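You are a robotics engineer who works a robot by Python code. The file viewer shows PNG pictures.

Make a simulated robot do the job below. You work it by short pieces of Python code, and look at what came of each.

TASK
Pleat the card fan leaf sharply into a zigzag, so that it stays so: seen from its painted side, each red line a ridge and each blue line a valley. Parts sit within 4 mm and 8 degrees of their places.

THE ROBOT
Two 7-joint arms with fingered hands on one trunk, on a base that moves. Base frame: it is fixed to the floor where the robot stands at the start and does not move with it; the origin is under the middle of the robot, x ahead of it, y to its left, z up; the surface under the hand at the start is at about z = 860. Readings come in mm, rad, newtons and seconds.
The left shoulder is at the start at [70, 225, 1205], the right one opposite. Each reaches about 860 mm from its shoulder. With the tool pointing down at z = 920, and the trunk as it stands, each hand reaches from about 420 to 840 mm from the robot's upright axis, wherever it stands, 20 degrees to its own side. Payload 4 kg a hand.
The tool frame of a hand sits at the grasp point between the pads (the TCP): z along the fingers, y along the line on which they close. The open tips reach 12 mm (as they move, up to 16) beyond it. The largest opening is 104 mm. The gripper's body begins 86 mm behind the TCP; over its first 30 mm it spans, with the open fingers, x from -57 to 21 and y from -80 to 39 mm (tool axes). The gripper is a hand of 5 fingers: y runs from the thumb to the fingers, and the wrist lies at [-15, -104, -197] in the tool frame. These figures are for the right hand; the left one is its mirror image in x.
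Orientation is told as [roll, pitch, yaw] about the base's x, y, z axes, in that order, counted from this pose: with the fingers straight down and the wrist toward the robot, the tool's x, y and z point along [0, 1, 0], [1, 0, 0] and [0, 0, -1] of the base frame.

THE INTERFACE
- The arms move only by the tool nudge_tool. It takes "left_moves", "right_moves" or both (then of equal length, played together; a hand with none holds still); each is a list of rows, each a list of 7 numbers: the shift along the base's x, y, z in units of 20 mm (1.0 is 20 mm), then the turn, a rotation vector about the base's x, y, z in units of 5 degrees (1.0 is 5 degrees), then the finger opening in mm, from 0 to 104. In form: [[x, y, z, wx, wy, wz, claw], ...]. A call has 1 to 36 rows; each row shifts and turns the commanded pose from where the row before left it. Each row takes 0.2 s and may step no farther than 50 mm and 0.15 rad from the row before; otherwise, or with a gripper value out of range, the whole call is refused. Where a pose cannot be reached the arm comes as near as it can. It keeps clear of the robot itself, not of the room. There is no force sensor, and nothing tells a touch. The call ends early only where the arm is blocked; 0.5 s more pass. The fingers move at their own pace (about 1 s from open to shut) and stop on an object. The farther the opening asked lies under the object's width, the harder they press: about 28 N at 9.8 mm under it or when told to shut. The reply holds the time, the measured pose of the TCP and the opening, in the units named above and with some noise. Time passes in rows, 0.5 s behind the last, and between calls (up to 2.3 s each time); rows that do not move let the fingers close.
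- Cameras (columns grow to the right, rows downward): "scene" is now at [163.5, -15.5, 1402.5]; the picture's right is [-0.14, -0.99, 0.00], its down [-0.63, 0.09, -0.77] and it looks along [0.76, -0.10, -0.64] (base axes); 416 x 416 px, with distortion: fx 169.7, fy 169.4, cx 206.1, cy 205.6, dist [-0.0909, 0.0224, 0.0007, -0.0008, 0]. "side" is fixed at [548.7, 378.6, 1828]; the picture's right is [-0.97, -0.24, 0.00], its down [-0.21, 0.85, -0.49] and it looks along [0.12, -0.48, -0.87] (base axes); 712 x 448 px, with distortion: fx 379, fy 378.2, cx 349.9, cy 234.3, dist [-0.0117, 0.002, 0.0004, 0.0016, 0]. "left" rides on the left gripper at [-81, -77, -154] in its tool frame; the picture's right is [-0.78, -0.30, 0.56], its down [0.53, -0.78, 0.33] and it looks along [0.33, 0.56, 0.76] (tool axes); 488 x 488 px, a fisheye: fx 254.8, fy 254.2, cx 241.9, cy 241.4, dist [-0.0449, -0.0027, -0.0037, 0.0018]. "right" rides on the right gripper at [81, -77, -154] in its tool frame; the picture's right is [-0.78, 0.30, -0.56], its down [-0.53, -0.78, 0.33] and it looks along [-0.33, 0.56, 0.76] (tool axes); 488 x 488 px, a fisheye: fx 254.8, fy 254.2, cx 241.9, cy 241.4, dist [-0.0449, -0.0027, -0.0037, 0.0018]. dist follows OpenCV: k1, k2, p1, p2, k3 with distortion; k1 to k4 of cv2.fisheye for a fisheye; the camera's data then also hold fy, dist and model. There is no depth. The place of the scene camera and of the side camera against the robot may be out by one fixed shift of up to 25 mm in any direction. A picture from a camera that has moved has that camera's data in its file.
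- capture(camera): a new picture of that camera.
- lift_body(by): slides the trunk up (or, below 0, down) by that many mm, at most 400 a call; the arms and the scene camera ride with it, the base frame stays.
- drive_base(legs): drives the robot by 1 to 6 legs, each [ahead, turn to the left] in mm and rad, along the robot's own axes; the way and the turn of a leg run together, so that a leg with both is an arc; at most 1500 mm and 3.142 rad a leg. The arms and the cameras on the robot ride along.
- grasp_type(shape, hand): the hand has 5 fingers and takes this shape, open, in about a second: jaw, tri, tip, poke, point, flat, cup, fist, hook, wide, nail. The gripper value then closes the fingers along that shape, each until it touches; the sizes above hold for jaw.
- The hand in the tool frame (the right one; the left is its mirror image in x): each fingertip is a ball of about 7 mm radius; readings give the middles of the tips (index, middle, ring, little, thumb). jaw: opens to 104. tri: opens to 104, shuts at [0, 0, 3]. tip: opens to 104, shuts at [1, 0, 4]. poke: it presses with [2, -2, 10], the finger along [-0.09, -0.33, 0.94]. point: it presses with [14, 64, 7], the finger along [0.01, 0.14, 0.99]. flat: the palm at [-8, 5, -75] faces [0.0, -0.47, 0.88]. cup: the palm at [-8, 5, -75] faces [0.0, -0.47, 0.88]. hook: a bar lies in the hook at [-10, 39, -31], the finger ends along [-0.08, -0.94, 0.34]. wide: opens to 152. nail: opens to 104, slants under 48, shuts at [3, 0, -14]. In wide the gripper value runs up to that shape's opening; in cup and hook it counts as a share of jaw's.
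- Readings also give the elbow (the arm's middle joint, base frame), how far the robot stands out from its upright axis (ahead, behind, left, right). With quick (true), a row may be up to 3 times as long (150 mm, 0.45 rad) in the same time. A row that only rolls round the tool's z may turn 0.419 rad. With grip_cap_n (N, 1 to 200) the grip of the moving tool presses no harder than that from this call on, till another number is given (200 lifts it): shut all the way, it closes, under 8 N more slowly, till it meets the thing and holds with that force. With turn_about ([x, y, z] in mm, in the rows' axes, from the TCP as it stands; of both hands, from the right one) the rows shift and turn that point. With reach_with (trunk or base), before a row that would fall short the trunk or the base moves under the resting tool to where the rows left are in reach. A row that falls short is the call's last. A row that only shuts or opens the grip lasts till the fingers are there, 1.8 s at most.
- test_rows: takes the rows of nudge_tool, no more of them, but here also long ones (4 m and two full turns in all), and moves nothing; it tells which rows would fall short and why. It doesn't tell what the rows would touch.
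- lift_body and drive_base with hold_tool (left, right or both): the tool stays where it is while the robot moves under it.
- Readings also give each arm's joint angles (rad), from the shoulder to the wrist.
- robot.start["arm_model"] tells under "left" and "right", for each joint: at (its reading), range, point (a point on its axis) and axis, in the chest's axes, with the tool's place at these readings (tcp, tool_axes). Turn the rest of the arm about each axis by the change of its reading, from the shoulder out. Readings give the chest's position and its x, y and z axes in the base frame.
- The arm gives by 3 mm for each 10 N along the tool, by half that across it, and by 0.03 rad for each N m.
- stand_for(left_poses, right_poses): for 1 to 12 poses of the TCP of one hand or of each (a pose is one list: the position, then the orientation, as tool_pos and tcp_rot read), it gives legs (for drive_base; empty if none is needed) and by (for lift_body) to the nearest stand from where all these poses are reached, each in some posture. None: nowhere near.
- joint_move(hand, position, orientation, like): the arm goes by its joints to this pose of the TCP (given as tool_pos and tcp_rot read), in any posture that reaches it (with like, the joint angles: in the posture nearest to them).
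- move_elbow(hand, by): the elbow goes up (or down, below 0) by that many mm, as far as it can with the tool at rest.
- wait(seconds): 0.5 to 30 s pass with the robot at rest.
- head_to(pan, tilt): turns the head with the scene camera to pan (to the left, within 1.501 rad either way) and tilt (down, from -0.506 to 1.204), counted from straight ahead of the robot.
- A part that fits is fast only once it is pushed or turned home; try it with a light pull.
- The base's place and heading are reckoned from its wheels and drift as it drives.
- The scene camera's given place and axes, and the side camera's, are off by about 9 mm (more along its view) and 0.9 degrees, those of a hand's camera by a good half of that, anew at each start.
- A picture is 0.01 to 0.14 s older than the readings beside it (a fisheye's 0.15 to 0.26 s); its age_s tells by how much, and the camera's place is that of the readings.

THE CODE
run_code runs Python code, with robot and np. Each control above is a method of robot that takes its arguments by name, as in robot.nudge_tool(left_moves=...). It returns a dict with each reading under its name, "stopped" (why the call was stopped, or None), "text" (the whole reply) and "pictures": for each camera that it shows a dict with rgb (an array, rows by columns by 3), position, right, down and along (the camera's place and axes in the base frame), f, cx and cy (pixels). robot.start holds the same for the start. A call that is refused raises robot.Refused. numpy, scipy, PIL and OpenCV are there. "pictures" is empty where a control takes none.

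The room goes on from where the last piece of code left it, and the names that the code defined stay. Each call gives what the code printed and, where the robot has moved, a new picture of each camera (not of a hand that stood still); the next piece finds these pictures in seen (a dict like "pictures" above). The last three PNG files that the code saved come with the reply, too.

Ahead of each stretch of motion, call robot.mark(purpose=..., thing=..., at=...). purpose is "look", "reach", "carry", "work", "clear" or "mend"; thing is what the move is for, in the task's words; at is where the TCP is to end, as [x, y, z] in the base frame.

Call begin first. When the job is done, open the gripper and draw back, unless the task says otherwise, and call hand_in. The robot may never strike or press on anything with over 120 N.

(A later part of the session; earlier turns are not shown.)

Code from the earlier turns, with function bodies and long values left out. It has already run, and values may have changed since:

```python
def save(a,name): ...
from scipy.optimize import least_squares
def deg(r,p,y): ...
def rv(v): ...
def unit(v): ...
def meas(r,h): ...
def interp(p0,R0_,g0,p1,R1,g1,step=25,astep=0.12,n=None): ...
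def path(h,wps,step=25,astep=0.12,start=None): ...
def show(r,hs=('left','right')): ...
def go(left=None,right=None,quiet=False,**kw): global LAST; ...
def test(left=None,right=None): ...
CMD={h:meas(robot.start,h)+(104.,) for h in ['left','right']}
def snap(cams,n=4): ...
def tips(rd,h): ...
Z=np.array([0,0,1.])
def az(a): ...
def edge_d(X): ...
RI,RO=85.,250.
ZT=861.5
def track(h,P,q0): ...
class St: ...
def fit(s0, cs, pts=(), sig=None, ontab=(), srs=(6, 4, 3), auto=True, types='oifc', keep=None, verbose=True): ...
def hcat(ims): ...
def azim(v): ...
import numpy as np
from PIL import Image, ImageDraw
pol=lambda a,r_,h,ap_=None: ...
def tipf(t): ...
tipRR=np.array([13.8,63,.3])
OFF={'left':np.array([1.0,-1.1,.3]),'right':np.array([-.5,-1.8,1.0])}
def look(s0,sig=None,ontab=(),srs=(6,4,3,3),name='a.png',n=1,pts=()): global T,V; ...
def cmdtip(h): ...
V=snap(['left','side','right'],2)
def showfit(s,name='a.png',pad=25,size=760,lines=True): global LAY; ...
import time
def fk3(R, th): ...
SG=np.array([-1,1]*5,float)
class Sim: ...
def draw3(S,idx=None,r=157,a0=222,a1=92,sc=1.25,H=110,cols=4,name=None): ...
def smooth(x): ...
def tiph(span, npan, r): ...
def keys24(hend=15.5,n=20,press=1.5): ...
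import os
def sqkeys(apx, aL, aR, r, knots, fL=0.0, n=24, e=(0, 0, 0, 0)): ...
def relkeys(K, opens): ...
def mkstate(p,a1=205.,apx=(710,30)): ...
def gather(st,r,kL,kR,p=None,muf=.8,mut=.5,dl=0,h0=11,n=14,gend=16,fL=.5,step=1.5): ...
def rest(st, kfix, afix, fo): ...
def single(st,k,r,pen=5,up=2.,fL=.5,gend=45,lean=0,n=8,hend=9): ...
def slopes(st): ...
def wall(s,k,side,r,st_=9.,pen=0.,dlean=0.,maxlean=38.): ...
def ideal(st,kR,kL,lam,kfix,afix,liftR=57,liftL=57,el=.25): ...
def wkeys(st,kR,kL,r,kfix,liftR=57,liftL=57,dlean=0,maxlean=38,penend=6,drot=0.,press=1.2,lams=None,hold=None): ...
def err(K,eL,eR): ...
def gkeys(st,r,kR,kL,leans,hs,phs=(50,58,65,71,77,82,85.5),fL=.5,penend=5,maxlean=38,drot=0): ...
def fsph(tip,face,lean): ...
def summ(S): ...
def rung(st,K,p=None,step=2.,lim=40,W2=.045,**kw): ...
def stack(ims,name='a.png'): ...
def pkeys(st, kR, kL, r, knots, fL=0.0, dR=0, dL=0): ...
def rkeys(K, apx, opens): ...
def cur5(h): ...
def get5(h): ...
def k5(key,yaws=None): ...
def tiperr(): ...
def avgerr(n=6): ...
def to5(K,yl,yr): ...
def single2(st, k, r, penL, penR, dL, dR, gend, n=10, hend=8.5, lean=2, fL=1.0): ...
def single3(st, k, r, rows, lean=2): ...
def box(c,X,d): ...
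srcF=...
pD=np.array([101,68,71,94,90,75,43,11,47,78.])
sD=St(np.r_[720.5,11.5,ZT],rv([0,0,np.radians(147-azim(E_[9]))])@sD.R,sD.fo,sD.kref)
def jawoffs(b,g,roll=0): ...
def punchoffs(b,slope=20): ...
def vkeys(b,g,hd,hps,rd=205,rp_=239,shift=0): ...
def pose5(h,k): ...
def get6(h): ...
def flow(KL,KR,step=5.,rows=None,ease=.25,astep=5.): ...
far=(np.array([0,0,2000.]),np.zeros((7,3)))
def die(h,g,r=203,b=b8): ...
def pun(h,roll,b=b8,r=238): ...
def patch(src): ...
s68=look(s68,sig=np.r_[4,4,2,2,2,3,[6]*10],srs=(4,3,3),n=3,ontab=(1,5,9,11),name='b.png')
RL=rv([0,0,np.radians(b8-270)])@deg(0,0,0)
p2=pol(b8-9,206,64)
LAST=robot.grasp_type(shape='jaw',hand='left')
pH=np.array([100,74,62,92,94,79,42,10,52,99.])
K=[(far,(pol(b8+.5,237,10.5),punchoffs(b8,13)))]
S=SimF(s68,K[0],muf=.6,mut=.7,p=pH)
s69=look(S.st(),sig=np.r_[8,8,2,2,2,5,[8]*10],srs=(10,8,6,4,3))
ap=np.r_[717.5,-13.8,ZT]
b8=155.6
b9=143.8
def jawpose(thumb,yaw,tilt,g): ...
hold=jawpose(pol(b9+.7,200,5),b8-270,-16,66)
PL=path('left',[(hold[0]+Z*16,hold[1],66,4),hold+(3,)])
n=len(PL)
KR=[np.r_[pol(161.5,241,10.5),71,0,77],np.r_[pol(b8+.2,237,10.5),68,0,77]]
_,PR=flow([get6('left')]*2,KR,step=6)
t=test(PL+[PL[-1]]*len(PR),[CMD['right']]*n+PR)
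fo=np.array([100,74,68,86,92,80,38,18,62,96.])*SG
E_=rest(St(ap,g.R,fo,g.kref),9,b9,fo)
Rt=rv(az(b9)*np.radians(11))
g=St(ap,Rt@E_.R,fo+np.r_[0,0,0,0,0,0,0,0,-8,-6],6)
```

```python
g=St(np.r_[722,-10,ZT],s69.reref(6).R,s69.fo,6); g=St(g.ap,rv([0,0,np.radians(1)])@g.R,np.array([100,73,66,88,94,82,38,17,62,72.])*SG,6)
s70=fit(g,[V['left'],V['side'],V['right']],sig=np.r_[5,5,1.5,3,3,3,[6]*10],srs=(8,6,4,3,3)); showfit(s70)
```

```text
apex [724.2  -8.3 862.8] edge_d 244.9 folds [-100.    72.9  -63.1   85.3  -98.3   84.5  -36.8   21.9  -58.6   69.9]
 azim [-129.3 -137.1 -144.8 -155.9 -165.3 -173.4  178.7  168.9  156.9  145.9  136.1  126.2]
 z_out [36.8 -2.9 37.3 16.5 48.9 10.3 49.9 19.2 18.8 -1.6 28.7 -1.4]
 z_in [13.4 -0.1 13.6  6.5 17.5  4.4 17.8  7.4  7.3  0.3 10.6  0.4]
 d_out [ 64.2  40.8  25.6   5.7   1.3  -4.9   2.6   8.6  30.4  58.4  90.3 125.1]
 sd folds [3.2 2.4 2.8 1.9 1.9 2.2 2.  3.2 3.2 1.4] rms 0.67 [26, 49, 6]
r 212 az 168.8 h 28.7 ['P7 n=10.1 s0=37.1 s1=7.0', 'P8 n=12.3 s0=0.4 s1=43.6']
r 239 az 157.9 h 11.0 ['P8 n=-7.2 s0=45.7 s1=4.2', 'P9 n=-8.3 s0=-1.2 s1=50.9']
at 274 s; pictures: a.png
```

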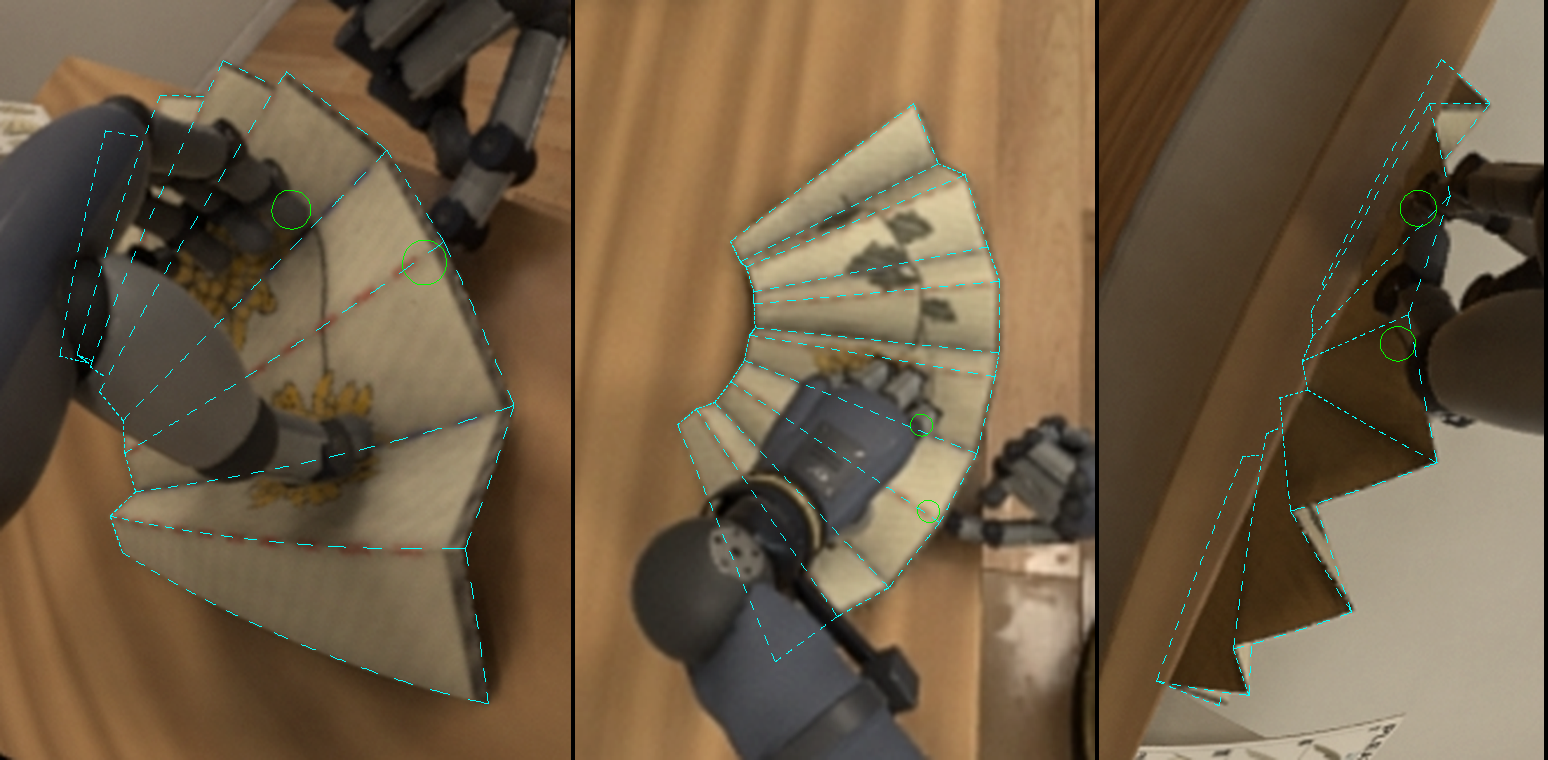

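```python
ap=np.r_[723.6,-8.8,ZT]; b8=156.8; RL=rv([0,0,np.radians(b8-270)])@deg(0,0,0)
def die(h,g,r=201,b=None): return (pol(b8 if b is None else b,r,h+3.3)-OFF['left'],RL,g)
def pun(h,roll,b=None,r=237): return pose5('right',np.r_[pol(b8 if b is None else b,np.sqrt(r*r-h*h),h),67.5,0,roll])
PL=path('left',[die(27,27)+(4,),die(24,27)+(2,),die(18,27)+(3,),die(12,27)+(5,),die(12,27)+(2,)])
PR=path('right',[pun(10.5,77,157.2)+(4,),pun(11,78)+(2,),pun(21,82)+(3,),pun(38,86)+(5,),pun(42,86)+(2,)])
t=test(PL,PR); assert t.startswith('every'),t
robot.mark(purpose='work',thing='card fan leaf, raise the fourth ridge from below',at=[float(x) for x in PR[-1][0]])
go(PL,PR); print(np.round(LAST['left_fingertips'],1).tolist(),np.round(tips(LAST,'left')[[0,1,4],2]-ZT,1), np.round(tips(LAST,'right')[0]-cmdtip('right'),1))
sE=St(ap,rv([0,0,np.radians(b8-158.9)])@sD.R,sD.fo,sD.kref)
K=vkeys(b8,28,[36,22,16,12,9,9],[9,9,20,30,38,42],rd=201); S=SimF(sE,K[0],muf=.6,mut=.6,p=pD); S.T[1,2]=-12; S.run(K,1.); S.st().info()
s71=look(S.st(),sig=np.r_[6,6,4,3,3,4,[8]*5,[14]*5],srs=(8,6,4,3))
```

```text
left pos [541.3  69.1 882.3] rpy [   0.1   -0.3 -112.9] grip 27.7 err [ 1.1 -2.4  4.9] [-0.3  0.1  0.3] q [ 1.47  0.51 -1.45  1.32  2.08 -1.37 -1.22]
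right pos [486.3  22.9 915.3] rpy [-85.8   1.1  67.3] grip 0.0 err [ 0.4 -2.8  0.5] [-0.9  0.6 -0.2] q [ 0.93  0.28 -1.58  2.17 -0.55 -1.59 -0.15]
[[-6.3, 20.5, 4.0], [11.7, 20.1, 3.2], [27.6, 16.0, 0.5], [41.4, 18.7, -11.8], [-0.1, -20.7, 3.1]] [16.9 17.7 17.6] [-0.6 -2.  -7.7]
apex [719.9 -13.7 857.7] edge_d 239.9 folds [-100.4   69.2  -69.7   99.   -84.    46.1  -89.4  119.6  -82.8   55.4]
 azim [-135.7 -142.2 -151.2 -161.8 -171.1 -177.1  171.8  160.8  155.6  148.8  138.   127.6]
 z_out [50.8  7.2 42.2 17.6 51.   6.1 26.7  5.6 52.6  9.8 32.8  6.5]
 z_in [14.8 -0.  11.9  3.5 14.9 -0.4  6.6 -0.6 15.4  0.9  8.7 -0.3]
 d_out [ 44.3  24.   10.9  -4.9  -4.   -9.    1.1  17.   33.2  45.3  79.7 115.1]
apex [731.9   0.  857.8] edge_d 253.7 folds [-99.8  71.2 -66.2  96.3 -83.5  48.3 -83.7 111.3 -89.9  64.2]
 azim [-129.4 -136.7 -145.1 -155.9 -165.5 -171.6  177.3  166.5  159.8  153.   142.9  132.7]
 z_out [48.9  7.4 44.8 21.6 53.6  8.9 29.5  6.4 49.8  7.  35.7  8.1]
 z_in [14.2  0.1 12.8  4.9 15.8  0.6  7.6 -0.3 14.5 -0.1  9.7  0.3]
 d_out [ 75.   51.   35.8  15.2  12.1   4.    9.9  20.7  37.6  48.1  78.1 110.1]
 sd folds [2.8 2.1 2.8 1.8 1.9 2.9 3.4 1.8 3.  1.6] rms 0.66 [21, 45, 11]
r 212 az 165.6 h 16.9 ['P7 n=12.3 s0=41.7 s1=2.4', 'P8 n=3.7 s0=12.0 s1=32.3']
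r 241 az 160.0 h 34.3 ['P8 n=-6.9 s0=38.3 s1=11.9', 'P9 n=-8.5 s0=10.8 s1=39.4']
at 278 s; pictures: scene, right, left, side, a.png
```

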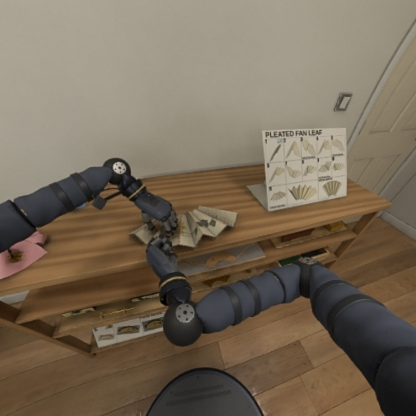

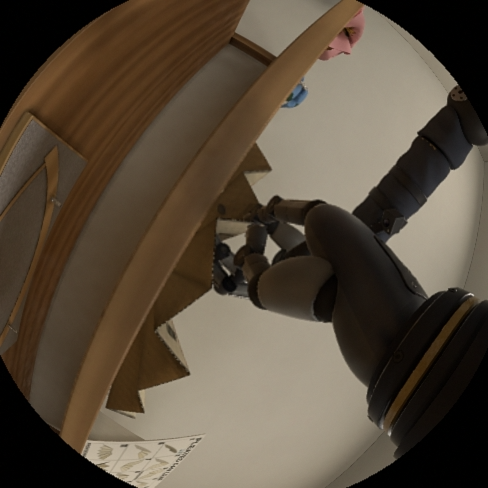

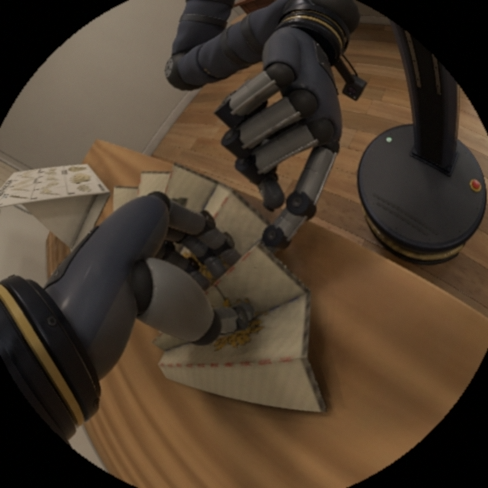

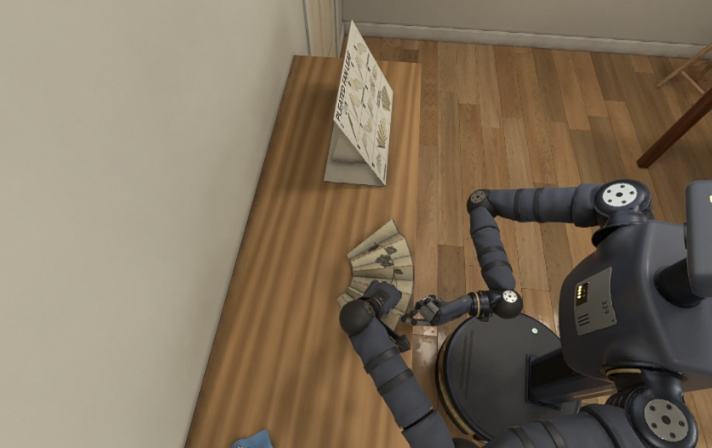

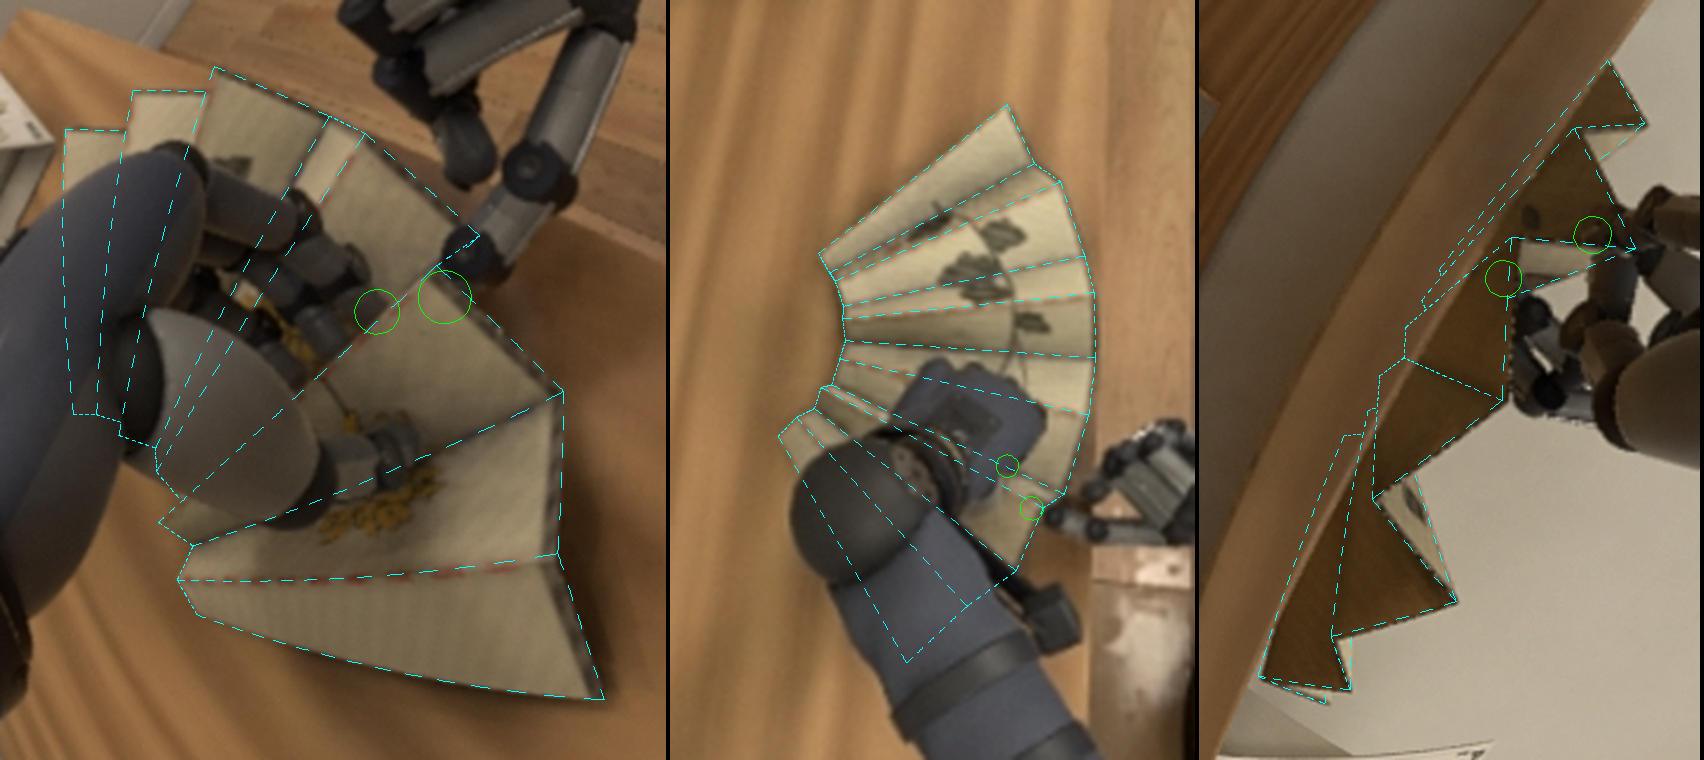

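```python
ap=np.r_[731.9,0,ZT]; b8=159.9; RL=rv([0,0,np.radians(b8-270)])@deg(0,0,0)
c0=CMD['left']; p1=c0[0].copy(); p1[2]=ZT+10.5+3.3-OFF['left'][2]
PL=interp(c0[0],c0[1],c0[2],p1,RL,0,n=3)+[(p1,RL,0.)]*7
c=CMD['right']; e=az(b8); PR=[(c[0]-Z*5,c[1],0),(c[0]+e*9-Z*13,c[1],0),(c[0]+e*24-Z*15,c[1],0),(c[0]+e*32-Z*15,c[1],0)]
t=test(PL,PR); assert t.startswith('every'),t
robot.mark(purpose='work',thing='card fan leaf, pinch the fourth ridge sharp',at=[float(x) for x in p1])
go(PL,PR); print(np.round(LAST['left_fingertips'],1).tolist(),np.round(tips(LAST,'left')[[0,1,4],2]-ZT,1))
fo=np.array([100,71,66,92,82,45,106,171,108,50.])*SG; g=rest(St(ap,s71.reref(6).R,fo,6),8,b8,fo)
s72=look(g,sig=np.r_[6,6,3,3,3,4,[8]*5,[14]*5],srs=(8,6,4,3))
```

```text
left pos [539.8  71.7 876.5] rpy [   0.     0.1 -110. ] grip 16.9 err [-0.4  0.2  0.6] [ 0.1 -0.   0.1] q [ 1.46  0.53 -1.46  1.36  2.05 -1.32 -1.17]
right pos [455.3  35.7 901.8] rpy [-86.    0.1  67.4] grip 0.0 err [-0.6 -1.   2. ] [-0.1  0.  -0.1] q [ 0.87  0.24 -1.64  2.17 -0.65 -1.65 -0.15]
[[-5.6, 13.4, 3.0], [10.7, 13.6, 3.1], [27.3, 12.7, -0.3], [43.1, 14.7, -12.0], [0.4, -8.7, 0.9]] [12.  11.9 14.1]
apex [717.2   0.9 862.9] edge_d 239.2 folds [-102.2   72.7  -63.6  100.3  -93.1   42.5  -74.9  155.8 -126.5   38.4]
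 azim [-135.8 -141.9 -151.  -161.2 -171.7 -175.5  173.3  162.1  154.9  157.6  146.6  135. ]
 z_out [ 61.4  16.7  51.   22.9  48.5  -0.9  17.9  -1.6  40.  -10.8  10.   -3.7]
 z_in [21.8  6.6 18.2  8.7 17.4  0.6  7.   0.4 14.5 -2.8  4.3 -0.3]
 d_out [ 44.3  24.1  11.   -5.2  -6.3 -10.5  -2.5  13.4  31.4  22.9  50.6  87.3]
 sd folds [2.6 1.9 2.3 1.4 2.2 4.8 4.3 1.6 3.3 3.6] rms 0.87 [26, 42, 6]
r 197 az 162.2 h 12.0 ['P7 n=11.9 s0=36.0 s1=5.0', 'P8 n=7.9 s0=10.2 s1=30.9']
r 258 az 158.6 h 25.6 ['P8 n=3.7 s0=31.3 s1=22.5', 'P9 n=-12.6 s0=19.0 s1=34.8']
at 281 s; pictures: scene, right, left, side, a.png
```

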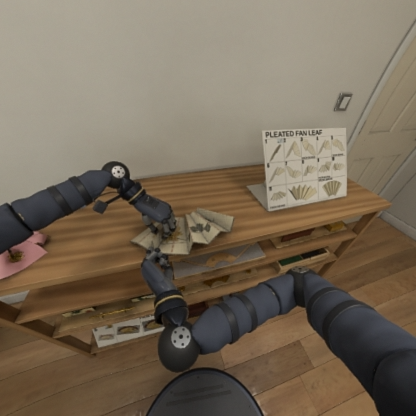

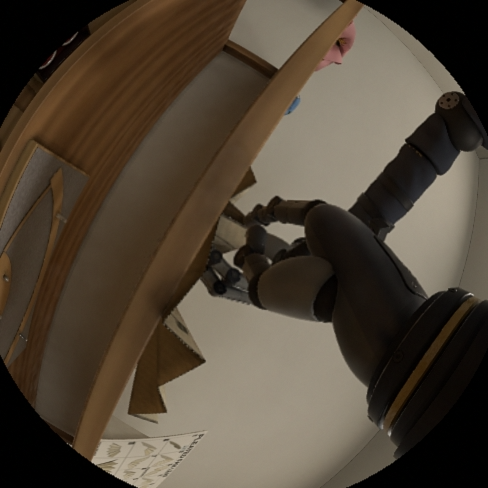

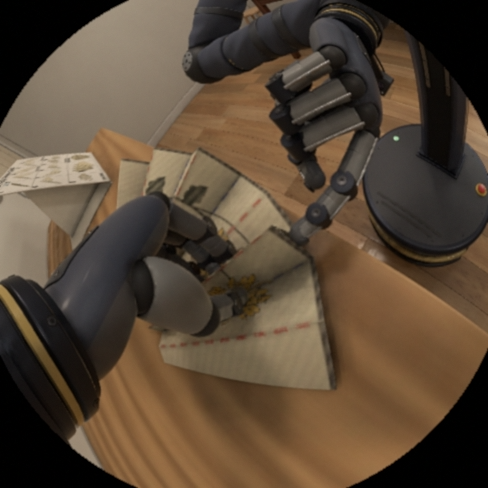

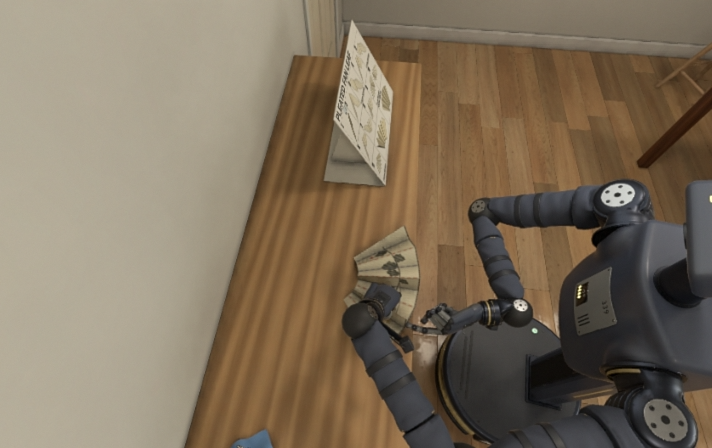

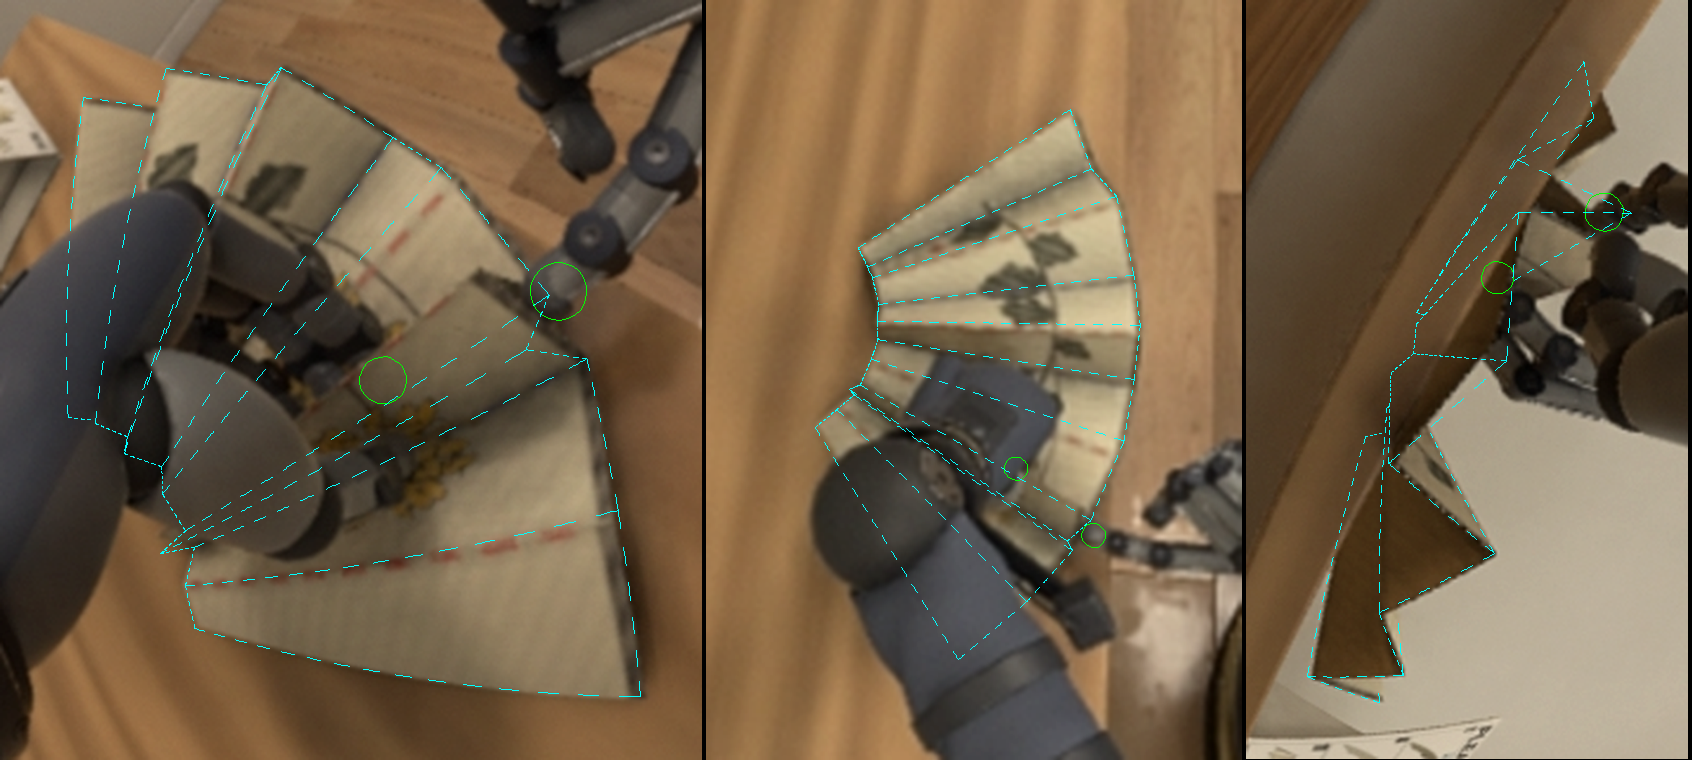

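```python
c0=CMD['left']; p1=c0[0]+Z*38-az(b8)*12
PL=interp(c0[0],c0[1],0,p1,c0[1],0,n=4)
c=CMD['right']; PR=interp(c[0],c[1],0,c[0]+az(b8)*6+Z*10,c[1],0,n=4)
t=test(PL,PR); assert t.startswith('every'),t
robot.mark(purpose='work',thing='card fan leaf, hold the pinched fourth ridge up so that its neighbours hang free',at=[float(x) for x in p1])
go(PL,PR); print(np.round(LAST['left_fingertips'],1).tolist(),np.round(tips(LAST,'left')[[0,1,4],2]-ZT,1))
apx=np.r_[728,-3,ZT]; fo=np.array([100,71,66,92,85,62,80,171,85,70.])*SG
a_=apx+Z*36; e8=unit(az(158.5)*np.cos(np.radians(12))+Z*np.sin(np.radians(12))); n9=az(158.5-90)*np.cos(np.radians(4))+Z*np.sin(np.radians(4)); n9=unit(n9-e8*(n9@e8))
g=St(a_,np.stack([e8,np.cross(n9,e8),n9],1),fo,9); g.info()
s73=look(g,sig=np.r_[8,8,6,5,5,5,[12]*10],srs=(10,8,6,4,3))
```

```text
left pos [551.   66.7 914.7] rpy [   0.     0.1 -110. ] grip 8.0 err [-0.4 -0.7  0.8] [ 0.1 -0.   0.1] q [ 1.54  0.5  -1.46  1.3   2.1  -1.38 -1.16]
right pos [450.   38.1 911.5] rpy [-86.    0.1  67.4] grip 0.0 err [-0.2 -0.7  1.7] [-0.1  0.  -0.1] q [ 0.88  0.22 -1.62  2.2  -0.64 -1.68 -0.18]
[[-4.5, 8.5, 3.2], [11.3, 9.0, 1.8], [27.0, 8.6, -0.7], [42.0, 8.6, -12.2], [-0.2, -6.7, 1.0]] [50.  51.4 52.2]
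apex [728.   -3.  897.5] edge_d 249.4 folds [-100.   71.  -66.   92.  -85.   62.  -80.  171.  -85.   70.]
 azim [-139.7 -151.  -155.5 -168.2 -172.2  176.3  171.5  159.6  158.5  157.7  145.7  141.8]
 z_out [-67.5 -93.1 -48.7 -46.7   1.3 -16.1  31.6  36.2  88.   36.1  35.1 -14.1]
 z_in [ 0.8 -7.9  7.2  7.9 24.2 18.3 34.5 36.1 53.7 36.  35.7 19. ]
 d_out [58.  50.1 24.4 14.1  1.8  9.6  9.2 28.7 35.7 32.7 63.3 78.8]
apex [730.3   6.7 902.7] edge_d 252.9 folds [-119.4   82.7  -70.8   87.8 -125.6   83.9  -95.7  179.8  -70.3   51.7]
 azim [-146.4 -152.2 -158.6 -170.  -177.7  172.4  172.6  160.7  163.3  160.7  148.8  142.5]
 z_out [ -0.2 -44.9  -1.5 -20.5  19.6 -10.5  41.5  47.8  98.4  47.8  41.3  -3.2]
 z_in [27.1 11.9 26.7 20.2 33.9 23.6 41.3 43.4 60.6 43.5 41.2 26.1]
 d_out [31.3 32.6 13.7 10.8  4.9 16.8 11.4 30.  31.  30.1 58.2 79.2]
 sd folds [8.3 3.8 5.7 2.7 1.7 3.2 2.5 0.9 4.2 3.6] rms 1.21 [22, 27, 9]
r 194 az 164.0 h 50.0 ['P7 n=5.0 s0=30.0 s1=10.6', 'P8 n=10.0 s0=6.0 s1=34.4', 'P9 n=-10.1 s0=34.4 s1=6.0']
r 273 az 160.7 h 35.3 ['P7 n=-13.0 s0=55.3 s1=1.4', 'P10 n=-13.0 s0=1.6 s1=55.1']
at 282 s; pictures: scene, right, left, side
```

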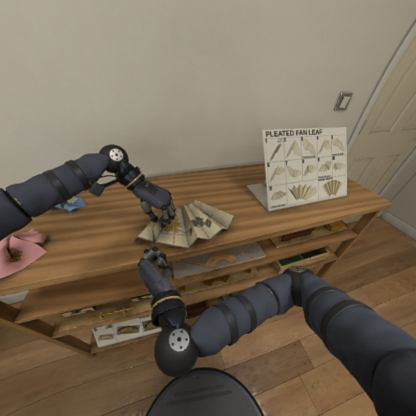

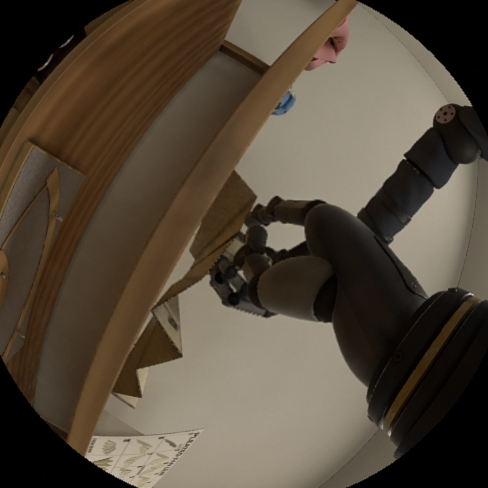

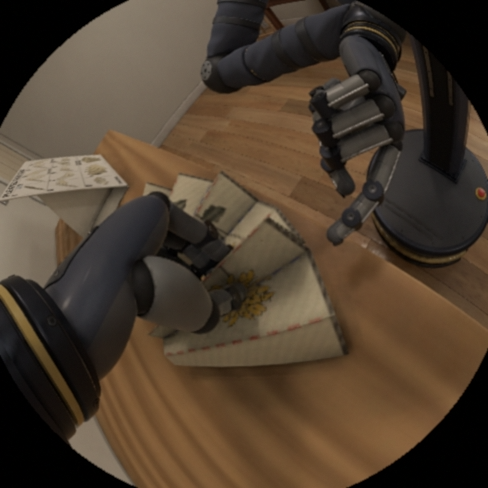

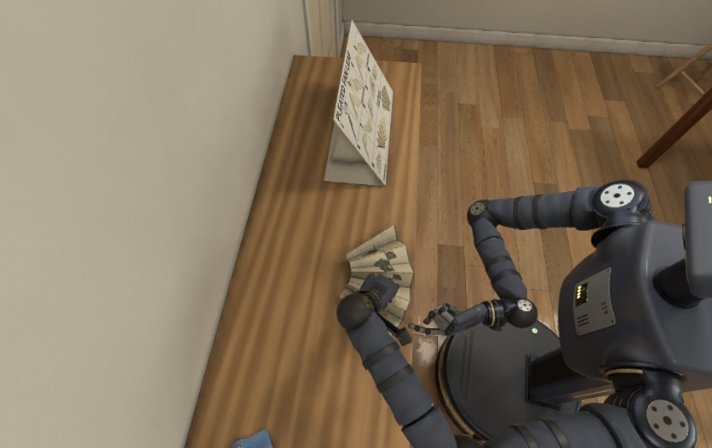

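```python
best=None
for c6 in (10,25,40):
  for c7 in (55,70):
    fo=np.array([100,71,66,92,70,c6,c7,174,72,52.])*SG; b=s73.reref(9); n9=az(160.7-90); e8=b.R[:,0]; 
    g=St(b.ap,rv(e8*np.radians(-6))@b.R,fo,9); M=g.M(); zz=(M[0][2]+M[1][[1,3,5],2]*RO-ZT)
    print(c6,c7,np.round(zz))
fo=np.array([100,71,66,92,72,18,62,174,78,52.])*SG; g=St(b.ap,rv(e8*np.radians(-6))@b.R,fo,9); g.C=s73.C; showfit(g,'b.png')
s73b=fit(g,[V['left'],V['side'],V['right']],sig=np.r_[6,6,5,5,5,5,[10]*10],srs=(10,8,6,4,3)); showfit(s73b,'c.png')
```

```text
10 55 [-112.  -67.  -33.]
10 70 [-69. -33. -15.]
25 55 [-140.  -86.  -39.]
25 70 [-106.  -58.  -23.]
40 55 [-158.  -99.  -41.]
40 70 [-134.  -77.  -29.]
r 194 az 164.0 h 50.0 ['P7 n=10.1 s0=34.3 s1=6.1', 'P8 n=10.1 s0=6.0 s1=34.4', 'P9 n=-13.7 s0=33.2 s1=7.2']
r 273 az 160.7 h 35.3 ['P7 n=-10.0 s0=48.3 s1=8.5']
apex [730.1   9.7 901.5] edge_d 253.1 folds [-100.    71.   -66.3   94.   -60.4   23.6  -69.7  163.4  -71.5   63.5]
 azim [-134.7 -147.3 -150.2 -162.9 -165.3 -177.2  174.8  163.9  164.8  160.5  148.5  142.9]
 z_out [ -80.3 -100.2  -55.2  -46.9    2.7   -9.8   28.8   50.9  102.4   54.2   55.8    9.6]
 z_in [-0.9 -7.7  7.6 10.4 27.3 23.1 36.2 43.7 61.2 44.8 45.3 29.6]
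 d_out [79.7 65.6 39.1 21.9  7.8  8.9  9.6 24.5 29.9 30.9 59.5 76.8]
 sd folds [10.  10.   9.4  4.8  5.6  4.9  6.9  3.   2.8  2.6] rms 0.95 [17, 24, 2]
r 193 az 164.8 h 50.0 ['P7 n=2.8 s0=38.0 s1=2.2', 'P8 n=3.0 s0=1.8 s1=38.4', 'P9 n=-13.9 s0=35.9 s1=4.3']
r 272 az 161.2 h 35.3 []
at 282 s; pictures: none, as the robot has not moved
```

```python
def cr(c,b,sc): return np.array(Image.fromarray(np.clip(c['rgb']*1.3,0,255).astype(np.uint8)).crop(b).resize((int((b[2]-b[0])*sc),int((b[3]-b[1])*sc)),Image.BICUBIC))
V=snap(['left','side','right'],3)
out=hcat([cr(V['left'],(130,150,370,390),3),cr(V['side'],(320,215,440,335),6),cr(V['right'],(90,160,290,420),720/260)]); print(out.shape); save(out,'d.png')
import glob; print([(f,os.path.getsize(f),Image.open(f).size) for f in glob.glob('[abcd].png')])
```

```text
(720, 2005, 3)
[('a.png', 1088320, (2100, 760)), ('c.png', 1063733, (2166, 760)), ('d.png', 857134, (2005, 720)), ('b.png', 1056578, (2171, 760))]
at 282 s; pictures: none, as the robot has not moved
```

View d.png

```text
The path d.png is not an absolute path, it should start with `/`. Maybe you meant /d.png?
```

```python
_save=save if '_save' not in globals() else _save
def save(a,name):
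    a=np.array(a)
    if a.shape[1]>1950: a=np.array(Image.fromarray(a).resize((1950,int(a.shape[0]*1950/a.shape[1])),Image.LANCZOS))
    return _save(a,name)
save(out,'d.png')
```

```text
at 282 s; pictures: d.png
```

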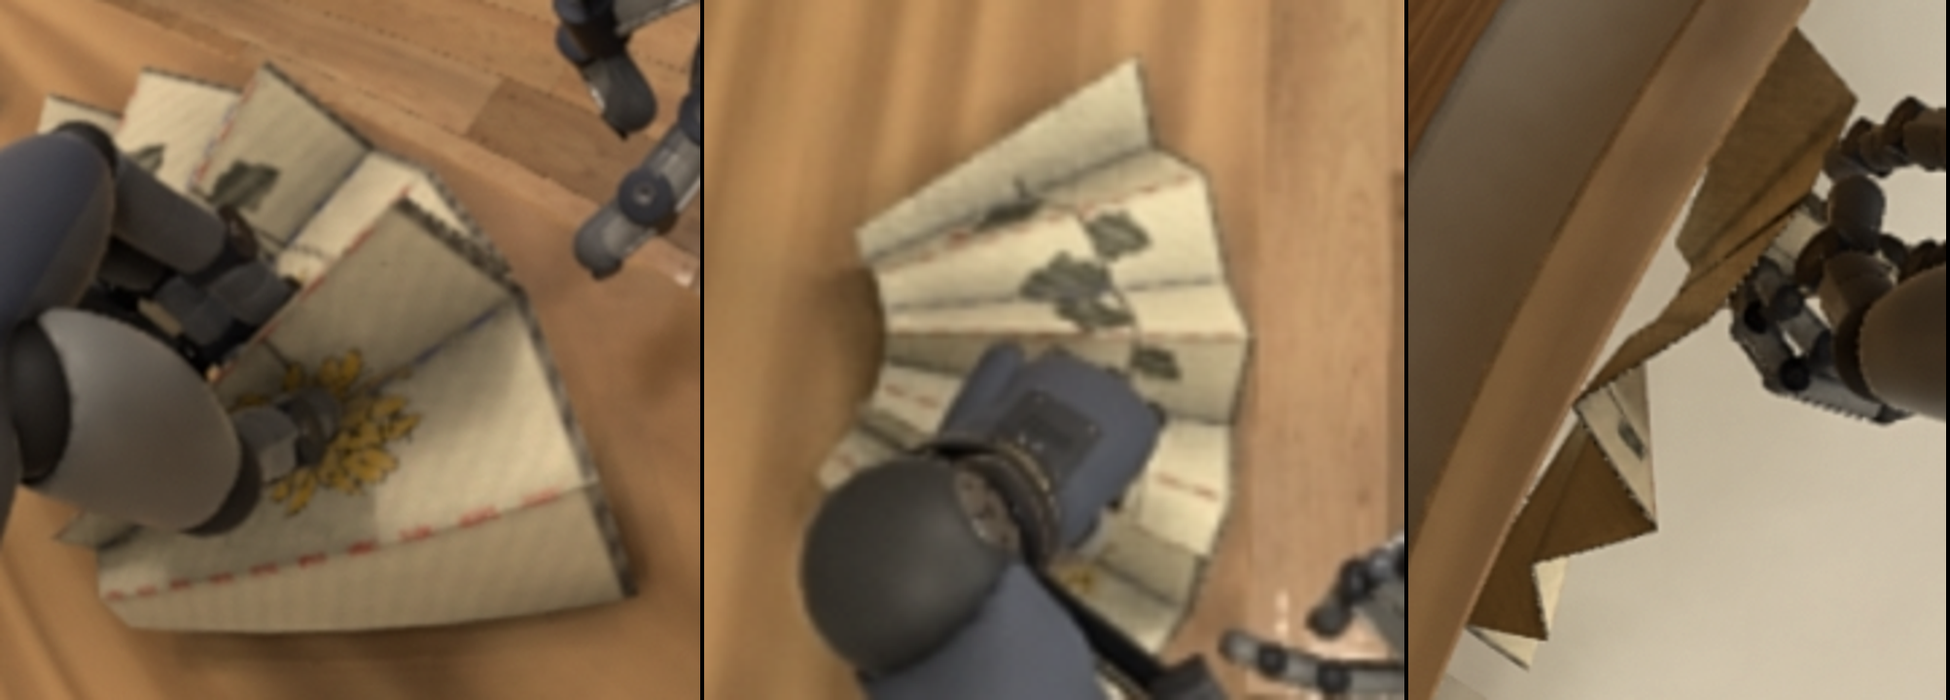

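```python
def mk(x):
    fo=np.array([100,72,x[0],x[1],x[2],x[3],x[4],174,75,55.])*SG
    return St(b.ap+Z*x[7],rv(az(160.7+90)*np.radians(x[6]))@rv(e8*np.radians(x[5]))@b.R,fo,9)
def res(x):
    M=mk(x).M(); z=lambda k,r:M[0][2]+M[1][k,2]*r-ZT
    return np.r_[z(1,250),z(5,250)-2,(x[0]-68)/3,(x[1]-88)/2,(x[2]-90)/3,(x[3]-12)/2,(x[4]-62)/5,(x[5]+4)/2,x[6]/1.5,x[7]/2,z(9,195)-42]
x=least_squares(res,[68,88,90,12,62,0,0,0]).x; print(np.round(x)); g=mk(x); g.info()
s73=fit(g,[V['left'],V['side'],V['right']],sig=np.r_[8,8,8,6,6,6,[10]*10],srs=(10,8,6,4,3,3)); showfit(s73,'a.png')
```

```text
[64. 91. 83. 12. 79. -1.  1. -2.]
apex [730.3   6.7 901.2] edge_d 252.9 folds [-100.    72.   -63.9   90.7  -82.7   12.4  -79.4  174.   -75.    55. ]
 azim [-133.8 -140.3 -149.  -159.7 -169.3 -176.4  173.1  161.7  163.3  160.5  148.5  141.8]
 z_out [44.2  0.3 36.2 11.7 42.9  0.8 26.8 43.2 94.6 44.2 42.8 -0.7]
 z_in [41.2 26.3 38.5 30.2 40.8 26.5 35.3 40.9 58.4 41.2 40.7 26. ]
 d_out [57.6 43.8 23.4 10.6  3.3  6.6 11.2 28.  30.6 30.4 58.9 80.8]
apex [733.8  11.9 899.9] edge_d 257.1 folds [-96.3  71.9 -65.4 102.3 -84.9   0.2 -70.8 167.3 -76.6  57.6]
 azim [-131.6 -138.7 -147.5 -158.1 -167.5 -172.8  176.   164.9  165.6  162.3  150.3  143.3]
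 z_out [42.9  0.8 36.5 11.8 43.9 -3.  16.2 36.3 88.2 38.2 40.6 -2. ]
 z_in [39.9 25.6 37.7 29.4 40.3 24.3 30.9 37.7 55.3 38.3 39.2 24.7]
 d_out [67.9 51.5 30.4 16.2  8.  10.5 13.2 26.5 29.9 31.1 58.3 80.4]
 sd folds [2.6 2.3 1.9 2.2 3.3 4.1 6.5 3.  5.5 2.9] rms 0.79 [29, 42, 10]
r 196 az 165.7 h 50.0 ['P7 n=13.4 s0=43.1 s1=-2.4', 'P8 n=2.1 s0=13.4 s1=27.6', 'P9 n=-8.1 s0=26.4 s1=14.5']
r 274 az 161.9 h 35.3 ['P8 n=-13.9 s0=-1.6 s1=58.5', 'P9 n=0.7 s0=60.2 s1=-3.2', 'P10 n=-3.0 s0=1.4 s1=55.6']
at 282 s; pictures: a.png
```

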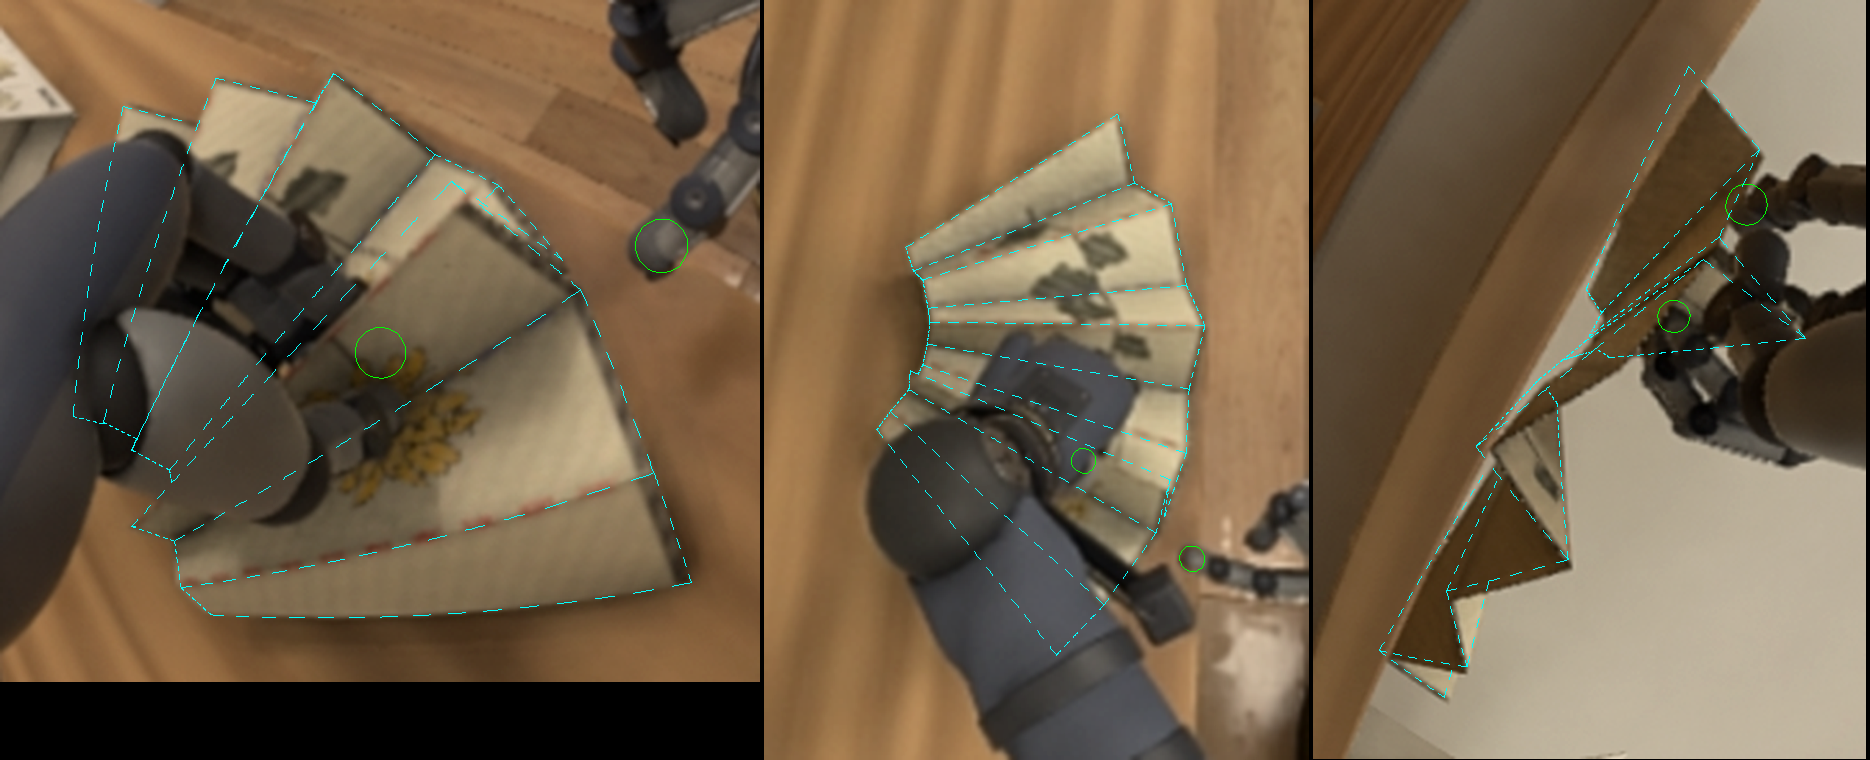

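```python
srcC=patch(srcF).replace('class SimF:','class SimC:')
srcC=srcC.replace("return s.crease(th)[0]+","return s.ext(a,th,G[0])[0]+s.crease(th)[0]+")
srcC=srcC.replace("                gr[16:]+=","                _,ge,He=s.ext(a,th,E,True); gr[:16]+=ge; H[:16,:16]+=He\n                gr[16:]+=")
srcC=srcC.replace("    def step(","""    def ext(s,a,th,E,d=False):
        X=np.array([E[7]*170,E[7]*215,E[8]*195]); r=(a+X-s.tgt).ravel(); q=th[7]-np.radians(172); e=1.5*r@r/2+3000*q*q/2
        if not d: return e,0,0
        J=jac(E,X,np.array([7,7,7])).reshape(9,16); g=1.5*J.T@r; H=1.5*J.T@J; g[13]+=3000*q; H[13,13]+=3000; return e,g,H
    def step(""").replace("s.a[2]-=(s.a[2]+E[VK,2]*VR).min()","pass")
exec(srcC)
# pose of P8 relative to the left tool, from the present fit
g=St(s73.ap,s73.R,s73.fo,s73.kref); M=g.M(); pT,RT=meas(LAST,'left')
fo=g.fo.copy(); fo[7]=172; fo[6]=-74; fo[5]=6; fo[4]=-85; sH=St(g.ap,g.reref(9).R,fo,9); M=sH.M(); sH.info()
P8=np.array([M[0]+M[1][7]*170,M[0]+M[1][7]*215,M[0]+M[1][8]*195]); P8t=(P8-pT)@RT; apT=(M[0]-pT)@RT; print(np.round(P8t,1),np.round(apT,1))
BACK=np.array([[-5,17,-16],[-5,25,-36],[11,17,-17],[11,26,-38],[27,17,-20],[27,25,-40],[0,-18,-22.]])
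def clamp(dyaw,pitch,lean,apz=0.,apxy=None):
    # hand pose: the present grip turned about the apex: yaw, outer end up by pitch, top leaning right by lean; apex at height apz
    b_=160.+dyaw; R=rv(az(b_)*np.radians(-lean*1.))@rv([0,0,np.radians(dyaw)])@RT; R=rv(az(b_-90)*np.radians(pitch))@R
    a_=np.r_[(M[0][:2] if apxy is None else apxy),ZT+apz]; return a_-R@apT,R
def runC(seq,p,n=14,**kw):
    S=None; prev=None
    for i,row in enumerate(seq):
        row=np.array(row,float)
        for t in ([1] if prev is None else np.arange(1,n+1)/n):
            x=row if prev is None else prev+(row-prev)*t
            pc,Rc_=clamp(*x[:4]); tip=pol(x[4],x[5],x[6],np.r_[M[0][:2],ZT]); kf=[(pc,BACK@Rc_.T),fsph(tip,x[4]-90,x[7])]
            if S is None: S=SimC(sH,kf,p=p,**kw)
            S.tgt=pc+P8t@Rc_.T-Z*ZT; S.step(kf)
        prev=row; S.rec.append((S.a.copy(),S.R.copy(),S.th.copy(),S.T.copy(),S.off.copy(),S.F.copy(),S.p.copy()))
    return S
print(np.round(clamp(0,10,0)[1][:,2],2),np.round(clamp(0,0,20)[1][:,2],2))
pI=np.array([100,74,60,100,88,20,35,100,40,62.]); z0=M[0][2]-ZT
seq=[(0,0,0,z0,186,225,90,0),(0,0,0,z0,186,225,90,0),(0,10,0,14,186,225,90,0),(0,16,0,0,186,225,90,0),(0,20,0,0,186,225,90,0),(0,20,-12,0,186,225,90,0)]
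t0=time.time(); S=runC(seq,pI,muf=.6,mut=.6); print(time.time()-t0); draw3(S,r=225,a0=225,a1=130,sc=1.25,H=150,cols=3,name='a.png'); S.st().info()
```

```text
apex [733.8  11.9 899.9] edge_d 257.1 folds [-96.3  71.9 -65.4 102.3 -85.    6.  -74.  172.  -76.6  57.6]
 azim [-132.2 -140.1 -148.2 -159.4 -168.  -174.5  174.9  163.9  165.6  162.3  150.3  143.3]
 z_out [ 17.8 -21.3  17.3  -2.4  34.1  -9.7  15.4  36.7  88.2  38.2  40.6  -2. ]
 z_in [31.4 18.1 31.2 24.5 36.9 22.1 30.6 37.8 55.3 38.3 39.2 24.7]
 d_out [66.8 51.8 29.9 16.7  7.8 11.9 14.2 28.2 29.9 31.1 58.3 80.4]
[[ 20.9   0.5  16. ]
 [-24.    3.5  16.3]
 [  0.3   7.6 -24. ]] [190.5 -10.8  14.8]
[-0.16  0.06 -0.98] [ 0.12  0.32 -0.94]
3.542393207550049
apex [734.   12.7 861.5] edge_d 257.4 folds [-99.5  68.5 -69.2  77.2 -98.8  10.  -41.9 171.  -38.3  61.6]
 azim [-136.2 -142.3 -151.6 -162.  -171.5  179.3  172.9  164.4  163.8  162.4  153.9  158. ]
 z_out [ 44.9  -0.   33.1   7.   39.4   6.   50.3  87.  133.8  87.2  50.2   1.2]
 z_in [15.3 -0.  11.3  2.4 13.4  2.  17.1 29.6 45.5 29.6 17.1  0.4]
 d_out [59.  41.2 25.8 11.6 10.6 10.1 20.5 42.  64.2 45.4 53.5 39.9]
at 282 s; pictures: a.png
```

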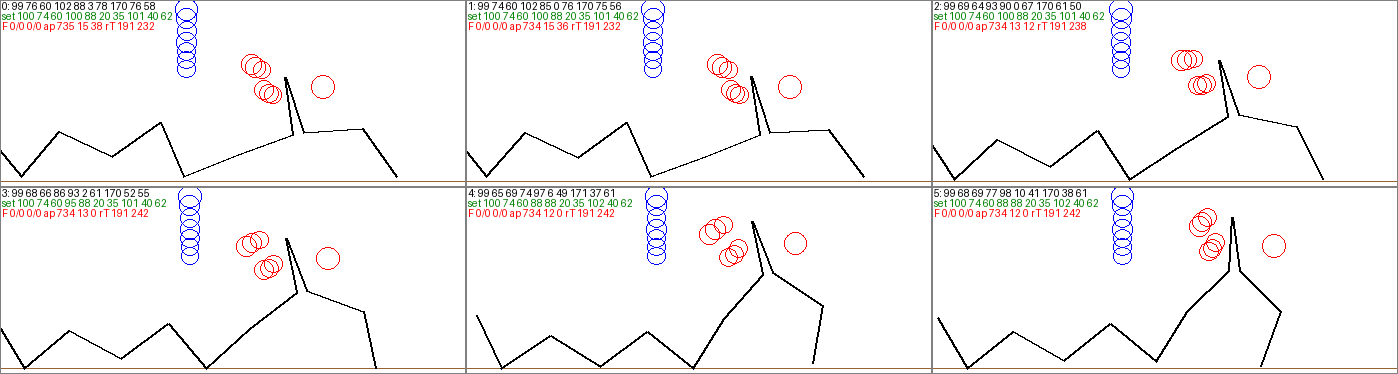

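```python
seq=[(0,0,0,z0,186,225,90,0),(0,9,-10,12,184,225,70,0),(0,16,-22,0,183,225,40,0),(0,16,-22,0,183,225,3,0),(3,13.5,-22,0,183,225,3,0),(6.5,10.5,-18,0,183,225,5,-3),(9,8,-14,0,183,225,10,-6),(10.5,7,-12,0,182.5,225,20,-10),(11,7,-12,0,181,225,32,-12)]
ims=[]; t0=time.time()
for pp,muf,mut in (([100,74,60,100,88,20,35,100,40,62.],.6,.6),([100,74,60,100,88,6,25,100,40,62.],.5,.5)):
    S=runC(seq,np.array(pp),n=10,muf=muf,mut=mut); print(summ(S),round(time.time()-t0)); ims.append(draw3(S,idx=range(1,9),r=225,a0=222,a1=135,sc=1.35,H=135,cols=4))
    for rec in S.rec[2:5]: print(np.round([azim(e_)%360 for e_ in fk3(rec[1],rec[2])[0][4:8]],1),end=' ')
stack(ims)
```

```text
set 100 74 60 35 80 86 73 101 40 62 up 59 Fmax 10 4
[190.3 181.7 174.  164.2] [192.8 180.9 173.9 164.3] [192.9 180.9 178.9 167. ] set 100 74 60 39 79 86 73 101 40 62 up 59 Fmax 10 8
[189.2 181.3 172.8 164.2] [192.9 181.2 173.3 164.3] [193.1 181.2 178.8 166.9]
at 282 s; pictures: a.png
```

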